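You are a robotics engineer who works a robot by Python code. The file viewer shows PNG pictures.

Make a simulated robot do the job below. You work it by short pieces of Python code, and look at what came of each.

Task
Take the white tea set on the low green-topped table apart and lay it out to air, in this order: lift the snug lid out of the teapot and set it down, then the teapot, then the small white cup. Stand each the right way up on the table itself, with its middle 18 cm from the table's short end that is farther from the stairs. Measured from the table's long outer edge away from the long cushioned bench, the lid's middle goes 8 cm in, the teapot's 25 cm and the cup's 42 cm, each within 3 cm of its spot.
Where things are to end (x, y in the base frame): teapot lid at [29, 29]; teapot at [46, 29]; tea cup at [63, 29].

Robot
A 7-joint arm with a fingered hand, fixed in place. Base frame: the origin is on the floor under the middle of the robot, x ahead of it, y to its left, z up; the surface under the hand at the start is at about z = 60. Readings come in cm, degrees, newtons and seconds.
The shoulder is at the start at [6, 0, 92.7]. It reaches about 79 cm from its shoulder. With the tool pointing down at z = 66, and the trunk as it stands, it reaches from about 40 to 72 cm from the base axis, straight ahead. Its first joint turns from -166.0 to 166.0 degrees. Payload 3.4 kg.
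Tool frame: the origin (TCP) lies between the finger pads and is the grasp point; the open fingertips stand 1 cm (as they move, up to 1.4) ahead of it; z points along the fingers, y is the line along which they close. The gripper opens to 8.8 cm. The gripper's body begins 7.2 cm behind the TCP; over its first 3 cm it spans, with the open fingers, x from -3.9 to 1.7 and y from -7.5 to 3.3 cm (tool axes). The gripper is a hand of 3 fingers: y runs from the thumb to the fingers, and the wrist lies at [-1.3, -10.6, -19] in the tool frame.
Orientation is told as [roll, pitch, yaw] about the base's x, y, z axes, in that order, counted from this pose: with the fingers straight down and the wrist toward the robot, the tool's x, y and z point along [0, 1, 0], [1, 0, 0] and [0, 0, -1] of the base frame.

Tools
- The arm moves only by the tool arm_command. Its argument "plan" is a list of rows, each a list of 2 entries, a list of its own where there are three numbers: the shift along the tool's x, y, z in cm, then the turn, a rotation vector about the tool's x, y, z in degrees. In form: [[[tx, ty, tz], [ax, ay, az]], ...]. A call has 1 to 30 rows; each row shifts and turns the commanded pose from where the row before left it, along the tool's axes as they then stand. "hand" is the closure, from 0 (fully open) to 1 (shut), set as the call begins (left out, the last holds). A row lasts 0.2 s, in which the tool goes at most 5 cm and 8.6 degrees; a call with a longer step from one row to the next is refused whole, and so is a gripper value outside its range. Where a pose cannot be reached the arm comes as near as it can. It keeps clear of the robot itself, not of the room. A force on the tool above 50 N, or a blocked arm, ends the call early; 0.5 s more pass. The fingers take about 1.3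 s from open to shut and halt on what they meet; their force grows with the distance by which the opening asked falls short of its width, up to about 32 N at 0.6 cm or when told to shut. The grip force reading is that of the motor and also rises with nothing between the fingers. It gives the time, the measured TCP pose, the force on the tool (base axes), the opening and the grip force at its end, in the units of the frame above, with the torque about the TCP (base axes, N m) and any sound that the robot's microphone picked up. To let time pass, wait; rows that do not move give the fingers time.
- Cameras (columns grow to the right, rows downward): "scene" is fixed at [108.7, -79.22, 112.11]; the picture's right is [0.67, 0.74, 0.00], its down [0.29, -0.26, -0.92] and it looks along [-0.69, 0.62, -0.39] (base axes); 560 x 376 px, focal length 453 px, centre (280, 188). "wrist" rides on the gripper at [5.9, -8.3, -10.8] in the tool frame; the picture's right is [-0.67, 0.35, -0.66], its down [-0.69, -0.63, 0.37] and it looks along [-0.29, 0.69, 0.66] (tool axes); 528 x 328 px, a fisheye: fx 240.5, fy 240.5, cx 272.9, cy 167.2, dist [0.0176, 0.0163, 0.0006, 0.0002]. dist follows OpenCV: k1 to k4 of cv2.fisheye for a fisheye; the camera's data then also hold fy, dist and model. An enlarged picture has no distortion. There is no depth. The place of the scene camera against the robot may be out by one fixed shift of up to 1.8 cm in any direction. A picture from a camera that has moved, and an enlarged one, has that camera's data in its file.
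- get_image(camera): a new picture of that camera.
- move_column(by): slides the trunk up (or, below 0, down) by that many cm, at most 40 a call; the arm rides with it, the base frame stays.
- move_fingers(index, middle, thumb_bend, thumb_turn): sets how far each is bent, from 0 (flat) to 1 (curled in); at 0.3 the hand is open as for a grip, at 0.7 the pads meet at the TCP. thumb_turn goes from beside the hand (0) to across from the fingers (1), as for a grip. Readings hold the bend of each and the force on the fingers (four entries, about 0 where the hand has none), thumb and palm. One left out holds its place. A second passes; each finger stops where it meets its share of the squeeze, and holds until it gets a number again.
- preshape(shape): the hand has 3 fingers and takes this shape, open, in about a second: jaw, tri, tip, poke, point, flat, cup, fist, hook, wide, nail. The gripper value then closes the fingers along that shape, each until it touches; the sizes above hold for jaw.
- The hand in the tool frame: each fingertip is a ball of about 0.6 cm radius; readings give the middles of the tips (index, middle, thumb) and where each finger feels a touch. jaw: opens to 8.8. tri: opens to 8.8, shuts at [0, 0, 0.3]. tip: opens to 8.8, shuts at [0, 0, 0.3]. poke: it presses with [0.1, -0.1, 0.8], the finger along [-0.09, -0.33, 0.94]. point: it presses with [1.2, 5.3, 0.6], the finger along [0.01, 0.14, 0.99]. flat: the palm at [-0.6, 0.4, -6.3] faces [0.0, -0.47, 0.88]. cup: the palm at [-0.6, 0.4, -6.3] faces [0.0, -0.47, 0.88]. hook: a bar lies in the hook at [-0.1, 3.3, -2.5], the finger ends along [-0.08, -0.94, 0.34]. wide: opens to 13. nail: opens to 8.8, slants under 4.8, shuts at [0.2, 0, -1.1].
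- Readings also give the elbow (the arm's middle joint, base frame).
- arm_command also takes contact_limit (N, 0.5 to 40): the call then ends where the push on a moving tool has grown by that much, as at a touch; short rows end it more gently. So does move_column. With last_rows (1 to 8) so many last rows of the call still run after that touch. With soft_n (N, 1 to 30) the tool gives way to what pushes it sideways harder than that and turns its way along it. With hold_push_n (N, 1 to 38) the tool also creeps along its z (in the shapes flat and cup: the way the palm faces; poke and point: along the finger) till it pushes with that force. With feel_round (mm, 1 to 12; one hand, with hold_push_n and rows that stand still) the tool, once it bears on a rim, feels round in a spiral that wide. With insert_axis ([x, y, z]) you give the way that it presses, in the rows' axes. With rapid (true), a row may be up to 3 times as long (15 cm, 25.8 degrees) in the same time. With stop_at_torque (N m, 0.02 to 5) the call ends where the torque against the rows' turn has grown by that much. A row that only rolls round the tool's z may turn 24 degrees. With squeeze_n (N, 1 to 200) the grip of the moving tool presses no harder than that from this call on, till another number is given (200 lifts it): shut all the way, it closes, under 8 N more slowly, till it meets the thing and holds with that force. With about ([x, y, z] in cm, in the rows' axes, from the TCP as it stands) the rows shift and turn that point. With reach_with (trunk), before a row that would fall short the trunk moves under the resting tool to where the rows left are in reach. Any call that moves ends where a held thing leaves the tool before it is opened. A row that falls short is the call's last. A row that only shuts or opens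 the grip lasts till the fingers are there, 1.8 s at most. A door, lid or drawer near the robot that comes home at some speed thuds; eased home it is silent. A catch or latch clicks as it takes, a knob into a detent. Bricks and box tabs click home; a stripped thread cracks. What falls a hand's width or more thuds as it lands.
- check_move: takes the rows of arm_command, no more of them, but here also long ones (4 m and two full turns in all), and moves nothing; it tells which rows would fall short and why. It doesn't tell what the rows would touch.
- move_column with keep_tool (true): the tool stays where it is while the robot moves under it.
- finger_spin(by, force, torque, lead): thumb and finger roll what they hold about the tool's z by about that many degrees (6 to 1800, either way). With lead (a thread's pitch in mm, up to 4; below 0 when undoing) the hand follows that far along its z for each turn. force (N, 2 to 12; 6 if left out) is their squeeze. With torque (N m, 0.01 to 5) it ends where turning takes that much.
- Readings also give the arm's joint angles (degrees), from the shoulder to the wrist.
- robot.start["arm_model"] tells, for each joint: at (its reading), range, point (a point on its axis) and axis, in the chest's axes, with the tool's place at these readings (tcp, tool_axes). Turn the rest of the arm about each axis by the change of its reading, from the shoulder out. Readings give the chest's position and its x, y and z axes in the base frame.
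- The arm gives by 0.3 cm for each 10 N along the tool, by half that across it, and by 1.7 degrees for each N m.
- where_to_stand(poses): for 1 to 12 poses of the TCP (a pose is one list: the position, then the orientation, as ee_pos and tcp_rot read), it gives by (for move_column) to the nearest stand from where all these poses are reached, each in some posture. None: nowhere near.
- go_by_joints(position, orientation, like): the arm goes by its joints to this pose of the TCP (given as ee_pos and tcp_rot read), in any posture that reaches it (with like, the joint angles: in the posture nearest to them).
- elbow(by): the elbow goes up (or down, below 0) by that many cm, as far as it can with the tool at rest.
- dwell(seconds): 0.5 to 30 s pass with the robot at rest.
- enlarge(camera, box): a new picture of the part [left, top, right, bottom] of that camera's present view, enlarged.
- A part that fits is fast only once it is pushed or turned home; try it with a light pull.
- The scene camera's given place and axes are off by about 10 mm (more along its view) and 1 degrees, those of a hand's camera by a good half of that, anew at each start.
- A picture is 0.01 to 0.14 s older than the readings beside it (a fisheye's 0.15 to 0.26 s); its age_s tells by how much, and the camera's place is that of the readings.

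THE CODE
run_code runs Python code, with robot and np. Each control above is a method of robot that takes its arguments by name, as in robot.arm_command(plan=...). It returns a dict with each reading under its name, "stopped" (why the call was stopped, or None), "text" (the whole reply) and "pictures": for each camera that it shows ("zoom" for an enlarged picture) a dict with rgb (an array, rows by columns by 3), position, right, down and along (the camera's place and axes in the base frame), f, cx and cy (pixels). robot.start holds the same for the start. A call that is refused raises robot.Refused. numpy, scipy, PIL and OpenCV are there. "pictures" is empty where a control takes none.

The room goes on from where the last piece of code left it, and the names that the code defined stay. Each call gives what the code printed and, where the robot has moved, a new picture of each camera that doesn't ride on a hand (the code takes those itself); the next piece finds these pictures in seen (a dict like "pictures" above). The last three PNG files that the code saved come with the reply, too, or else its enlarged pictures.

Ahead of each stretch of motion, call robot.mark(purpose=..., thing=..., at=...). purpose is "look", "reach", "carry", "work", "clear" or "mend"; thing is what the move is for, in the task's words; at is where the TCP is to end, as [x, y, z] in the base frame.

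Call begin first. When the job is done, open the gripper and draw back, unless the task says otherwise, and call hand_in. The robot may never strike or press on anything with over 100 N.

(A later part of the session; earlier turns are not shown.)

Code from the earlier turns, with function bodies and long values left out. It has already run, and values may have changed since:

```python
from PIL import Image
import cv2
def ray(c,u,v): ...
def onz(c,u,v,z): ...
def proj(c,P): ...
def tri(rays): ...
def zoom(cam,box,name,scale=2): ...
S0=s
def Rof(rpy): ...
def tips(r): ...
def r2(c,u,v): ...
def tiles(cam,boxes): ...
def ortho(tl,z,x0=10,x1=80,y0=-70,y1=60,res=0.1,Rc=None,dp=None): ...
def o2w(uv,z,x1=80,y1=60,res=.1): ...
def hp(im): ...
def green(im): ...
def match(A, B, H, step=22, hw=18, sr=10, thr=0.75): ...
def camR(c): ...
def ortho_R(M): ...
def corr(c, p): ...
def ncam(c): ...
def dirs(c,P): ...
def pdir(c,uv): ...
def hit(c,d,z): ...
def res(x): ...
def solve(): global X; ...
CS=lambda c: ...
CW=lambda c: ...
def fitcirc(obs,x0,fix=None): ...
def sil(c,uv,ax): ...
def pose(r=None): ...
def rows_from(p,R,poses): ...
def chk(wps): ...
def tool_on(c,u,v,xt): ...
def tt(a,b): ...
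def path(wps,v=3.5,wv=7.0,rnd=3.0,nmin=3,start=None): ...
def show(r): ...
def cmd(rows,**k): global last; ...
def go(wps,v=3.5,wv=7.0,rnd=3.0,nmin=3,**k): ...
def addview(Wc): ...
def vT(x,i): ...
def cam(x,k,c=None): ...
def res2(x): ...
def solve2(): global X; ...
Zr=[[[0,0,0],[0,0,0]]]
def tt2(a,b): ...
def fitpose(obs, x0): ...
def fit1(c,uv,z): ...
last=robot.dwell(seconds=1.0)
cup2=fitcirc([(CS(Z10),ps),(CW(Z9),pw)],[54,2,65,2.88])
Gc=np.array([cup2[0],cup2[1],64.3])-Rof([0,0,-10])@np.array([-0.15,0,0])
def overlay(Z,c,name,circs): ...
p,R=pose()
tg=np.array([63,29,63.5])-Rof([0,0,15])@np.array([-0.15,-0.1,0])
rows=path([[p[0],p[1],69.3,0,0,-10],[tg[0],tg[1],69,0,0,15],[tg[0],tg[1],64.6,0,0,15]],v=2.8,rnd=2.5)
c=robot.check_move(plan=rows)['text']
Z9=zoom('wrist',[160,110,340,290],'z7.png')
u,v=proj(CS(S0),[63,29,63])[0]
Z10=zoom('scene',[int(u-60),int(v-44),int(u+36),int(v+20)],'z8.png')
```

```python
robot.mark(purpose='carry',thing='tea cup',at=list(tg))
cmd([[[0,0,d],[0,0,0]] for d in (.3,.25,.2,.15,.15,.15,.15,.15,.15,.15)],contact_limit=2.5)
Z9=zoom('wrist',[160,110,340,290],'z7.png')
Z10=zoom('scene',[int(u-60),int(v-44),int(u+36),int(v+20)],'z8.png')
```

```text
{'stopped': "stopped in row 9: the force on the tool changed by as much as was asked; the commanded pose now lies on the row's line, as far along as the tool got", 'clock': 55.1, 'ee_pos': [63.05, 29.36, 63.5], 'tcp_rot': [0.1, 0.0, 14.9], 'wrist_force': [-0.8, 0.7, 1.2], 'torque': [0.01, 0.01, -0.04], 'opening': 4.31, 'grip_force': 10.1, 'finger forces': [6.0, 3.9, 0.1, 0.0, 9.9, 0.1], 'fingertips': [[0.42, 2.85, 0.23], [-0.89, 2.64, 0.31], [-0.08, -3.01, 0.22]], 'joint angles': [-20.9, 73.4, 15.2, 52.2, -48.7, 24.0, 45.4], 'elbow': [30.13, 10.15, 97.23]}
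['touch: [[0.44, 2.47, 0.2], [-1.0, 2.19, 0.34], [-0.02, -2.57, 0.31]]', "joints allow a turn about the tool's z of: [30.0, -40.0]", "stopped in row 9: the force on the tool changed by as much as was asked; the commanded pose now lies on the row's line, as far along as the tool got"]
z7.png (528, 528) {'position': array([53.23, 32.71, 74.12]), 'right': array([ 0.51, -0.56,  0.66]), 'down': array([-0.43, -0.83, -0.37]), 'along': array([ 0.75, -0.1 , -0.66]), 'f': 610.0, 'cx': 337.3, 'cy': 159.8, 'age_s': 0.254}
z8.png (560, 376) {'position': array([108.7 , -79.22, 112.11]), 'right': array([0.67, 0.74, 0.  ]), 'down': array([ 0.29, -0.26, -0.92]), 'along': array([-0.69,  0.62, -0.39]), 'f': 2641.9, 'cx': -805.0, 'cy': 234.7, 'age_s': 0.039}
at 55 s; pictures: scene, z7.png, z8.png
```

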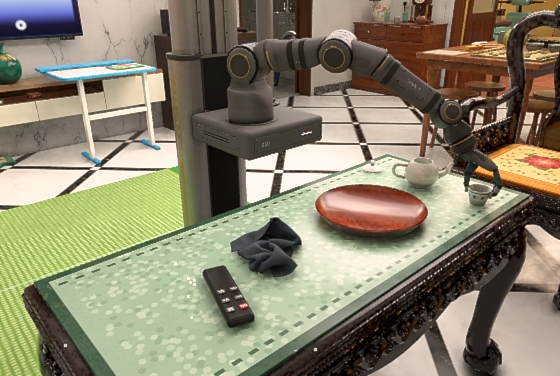

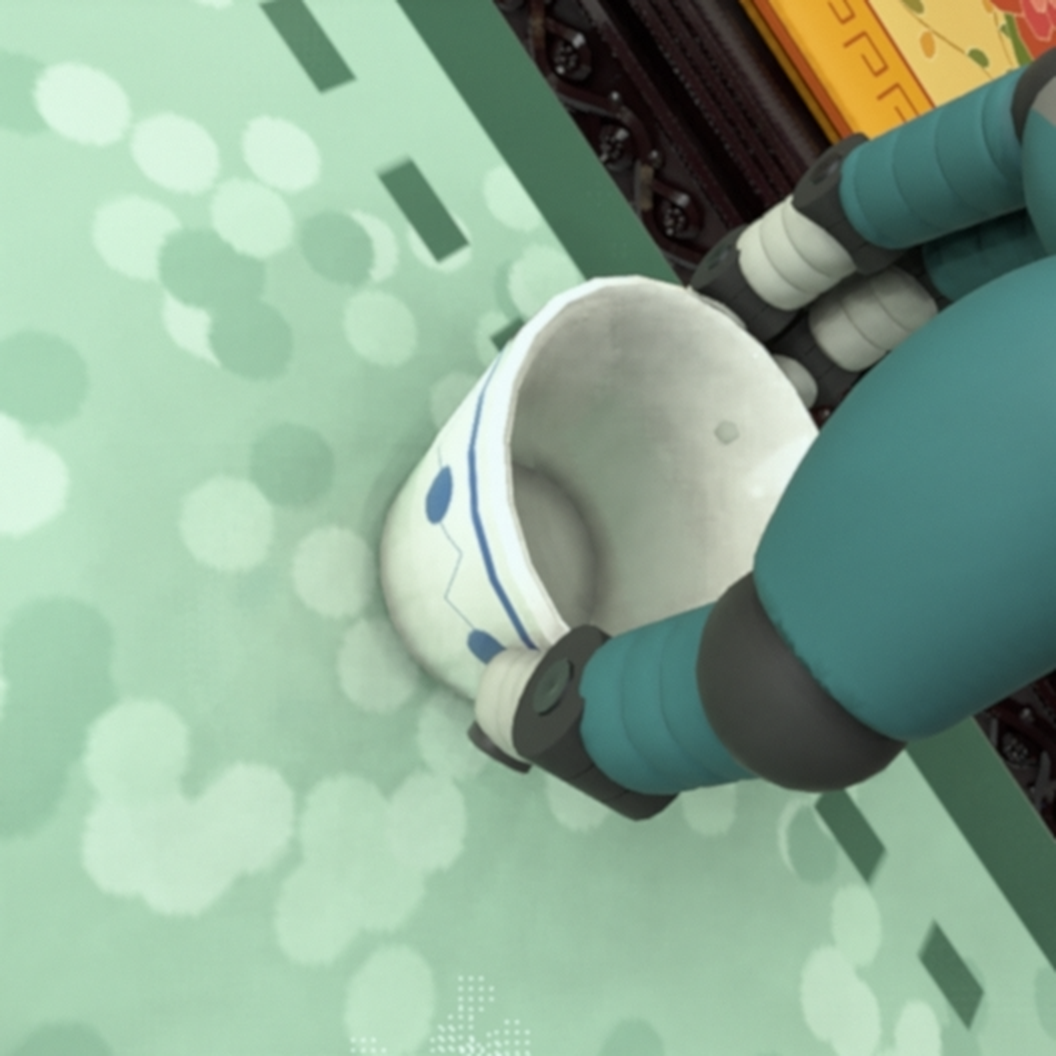

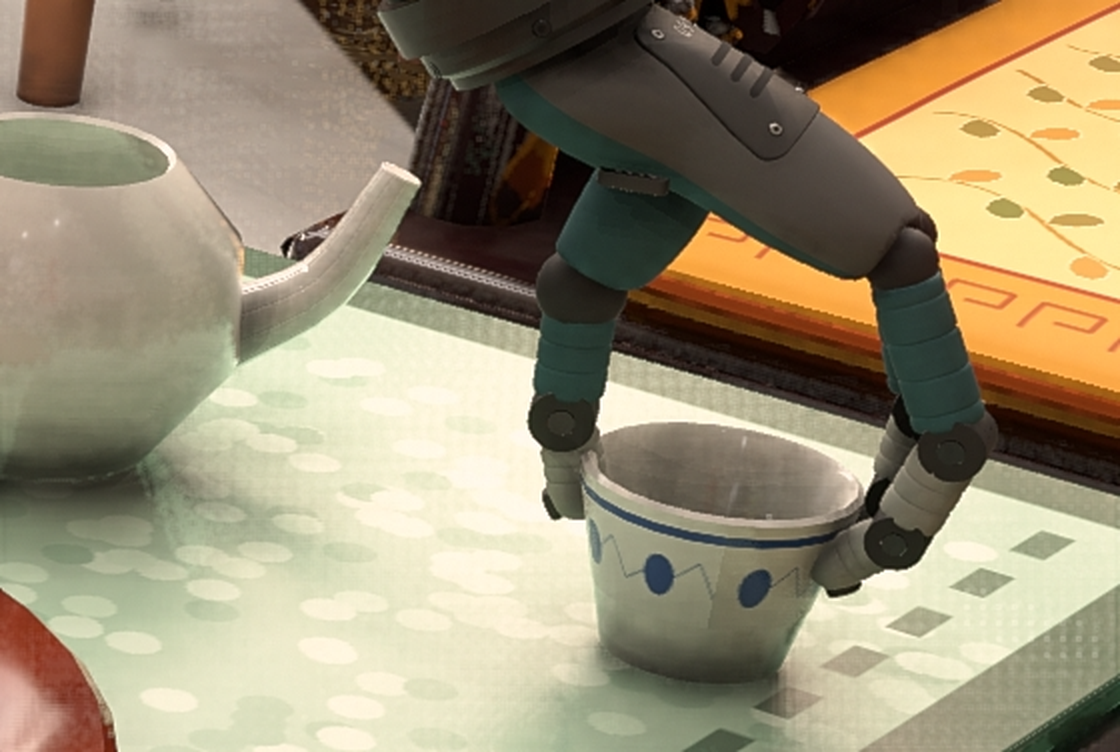

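```python
p,R=pose()
robot.mark(purpose='clear',thing='tea cup',at=[55,22,80])
cmd(Zr*3,hand=0.3)
assert last['opening']>8
go([[p[0],p[1],73,0,0,15],[55,22,80,0,0,10]],v=2.8,rnd=3)
Za=zoom('scene',[355,145,455,212],'z7.png')
Zb=zoom('scene',[430,160,520,220],'z8.png')
Wf=robot.get_image(camera='wrist')['pictures']['wrist']
Image.fromarray(Wf['rgb']).resize((1056,656),Image.LANCZOS).save('w1.png')
```

```text
{'stopped': None, 'clock': 57.5, 'ee_pos': [63.03, 29.36, 63.49], 'tcp_rot': [0.1, 0.0, 14.9], 'wrist_force': [0.4, -0.7, 0.4], 'torque': [0.0, -0.02, -0.03], 'opening': 9.13, 'grip_force': 0.1, 'finger forces': [0.0, 0.1, 0.1, 0.0, 0.0, 0.0], 'fingertips': [[0.48, 5.15, 0.08], [-0.83, 5.11, 0.31], [0.05, -5.22, 0.1]], 'joint angles': [-20.8, 73.4, 15.3, 52.2, -48.7, 24.0, 45.3], 'elbow': [30.13, 10.15, 97.23]}
['mean force: [-0.06, 0.13, -0.07]', "joints allow a turn about the tool's z of: [30.0, -40.0]"]
{'stopped': None, 'clock': 60.2, 'ee_pos': [55.03, 22.01, 79.88], 'tcp_rot': [0.0, 0.0, 10.2], 'wrist_force': [0.5, 0.3, 0.0], 'torque': [-0.03, 0.0, 0.01], 'opening': 9.13, 'grip_force': 0.1, 'finger forces': [0.0, 0.0, 0.1, 0.0, 0.0, 0.1], 'fingertips': [[0.48, 5.15, 0.08], [-0.83, 5.11, 0.31], [0.05, -5.22, 0.1]], 'joint angles': [-12.6, 29.9, 16.4, 95.8, -43.1, 24.5, 48.9], 'elbow': [21.08, 4.64, 113.62]}
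["joints allow a turn about the tool's z of: [90.0, -110.0]"]
z7.png (560, 376) {'position': array([108.7 , -79.22, 112.11]), 'right': array([0.67, 0.74, 0.  ]), 'down': array([ 0.29, -0.26, -0.92]), 'along': array([-0.69,  0.62, -0.39]), 'f': 2536.2, 'cx': -420.0, 'cy': 241.2, 'age_s': 0.033}
z8.png (560, 376) {'position': array([108.7 , -79.22, 112.11]), 'right': array([0.67, 0.74, 0.  ]), 'down': array([ 0.29, -0.26, -0.92]), 'along': array([-0.69,  0.62, -0.39]), 'f': 2818.0, 'cx': -933.3, 'cy': 175.6, 'age_s': 0.033}
at 60 s; pictures: scene, z7.png, z8.png, w1.png
```

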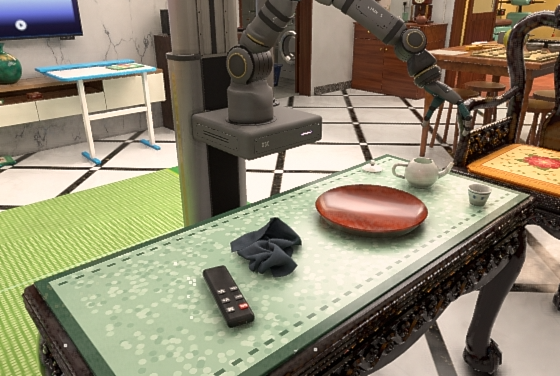

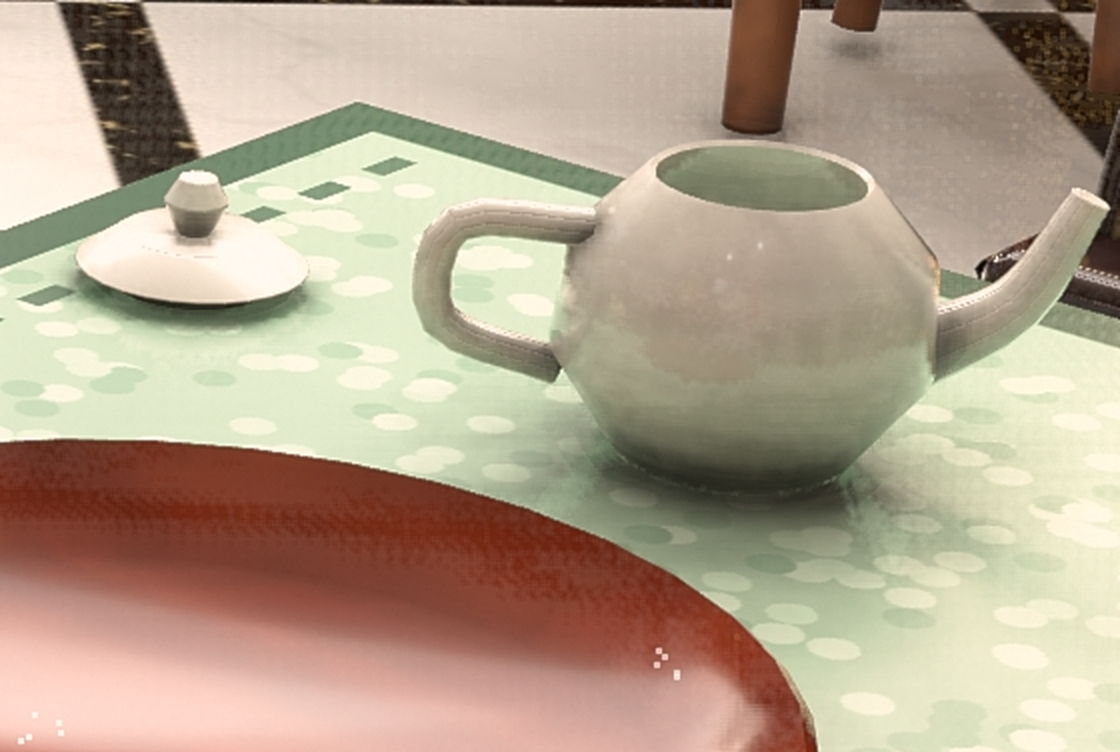

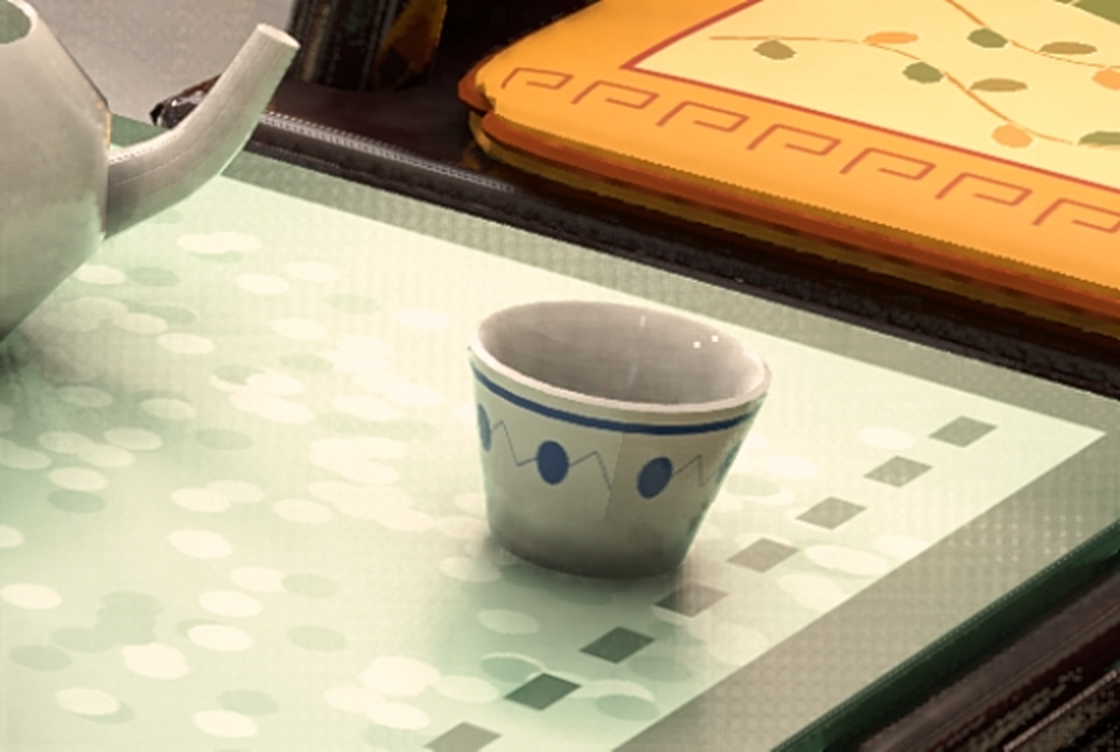

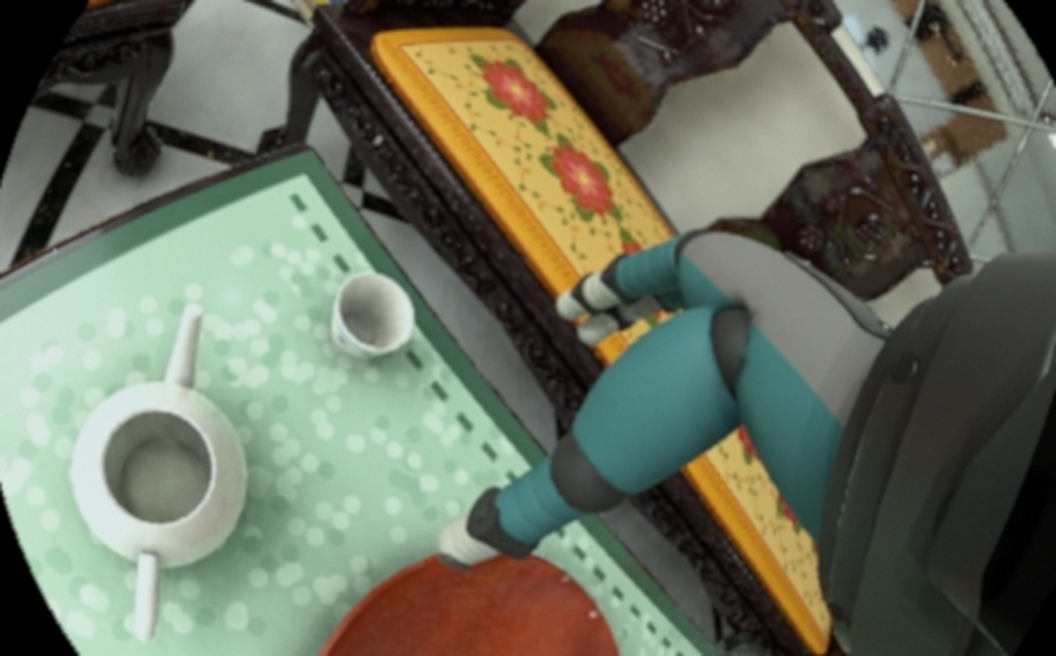

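```python
print('lid',onz(CS(Za),198/2,177/2,63.03))
print('pot',tri([ray(CS(Za),762/2,176/2),ray(CW(Wf),157/2,466/2)]))
print('cup',tri([ray(CS(Zb),620/2,356/2),ray(CW(Wf),375/2,313/2)]))
S2=robot.get_image(camera='scene')['pictures']['scene']
Image.fromarray(np.vstack([S0['rgb'][140:340,180:520],S2['rgb'][140:340,180:520]])).resize((850,1000),Image.LANCZOS).save('d.png')
```

```text
lid [29.41 28.75 63.03]
pot (array([46.02, 29.22, 67.27]), [np.float64(0.06973144137689712), np.float64(0.06973144137690312)])
cup (array([62.91, 29.19, 64.07]), [np.float64(0.11814893731501443), np.float64(0.11814893731503577)])
at 60 s; pictures: d.png
```

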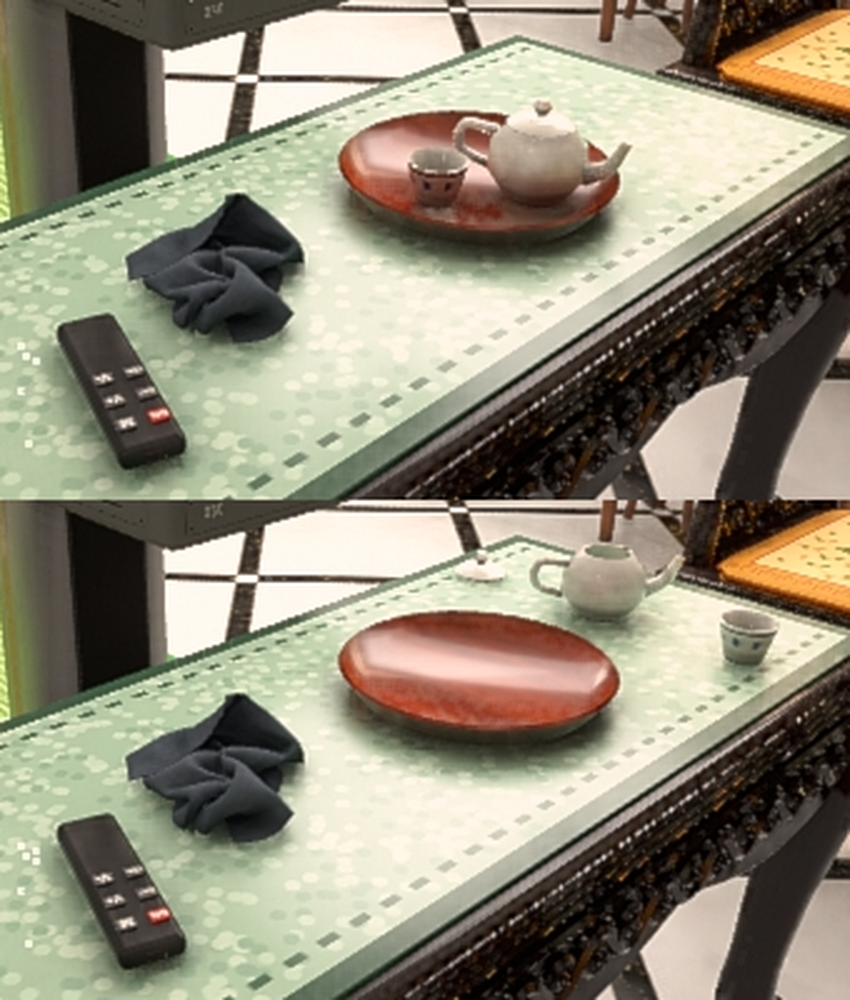

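Request:
hand_in()

```text
Handed in.
```

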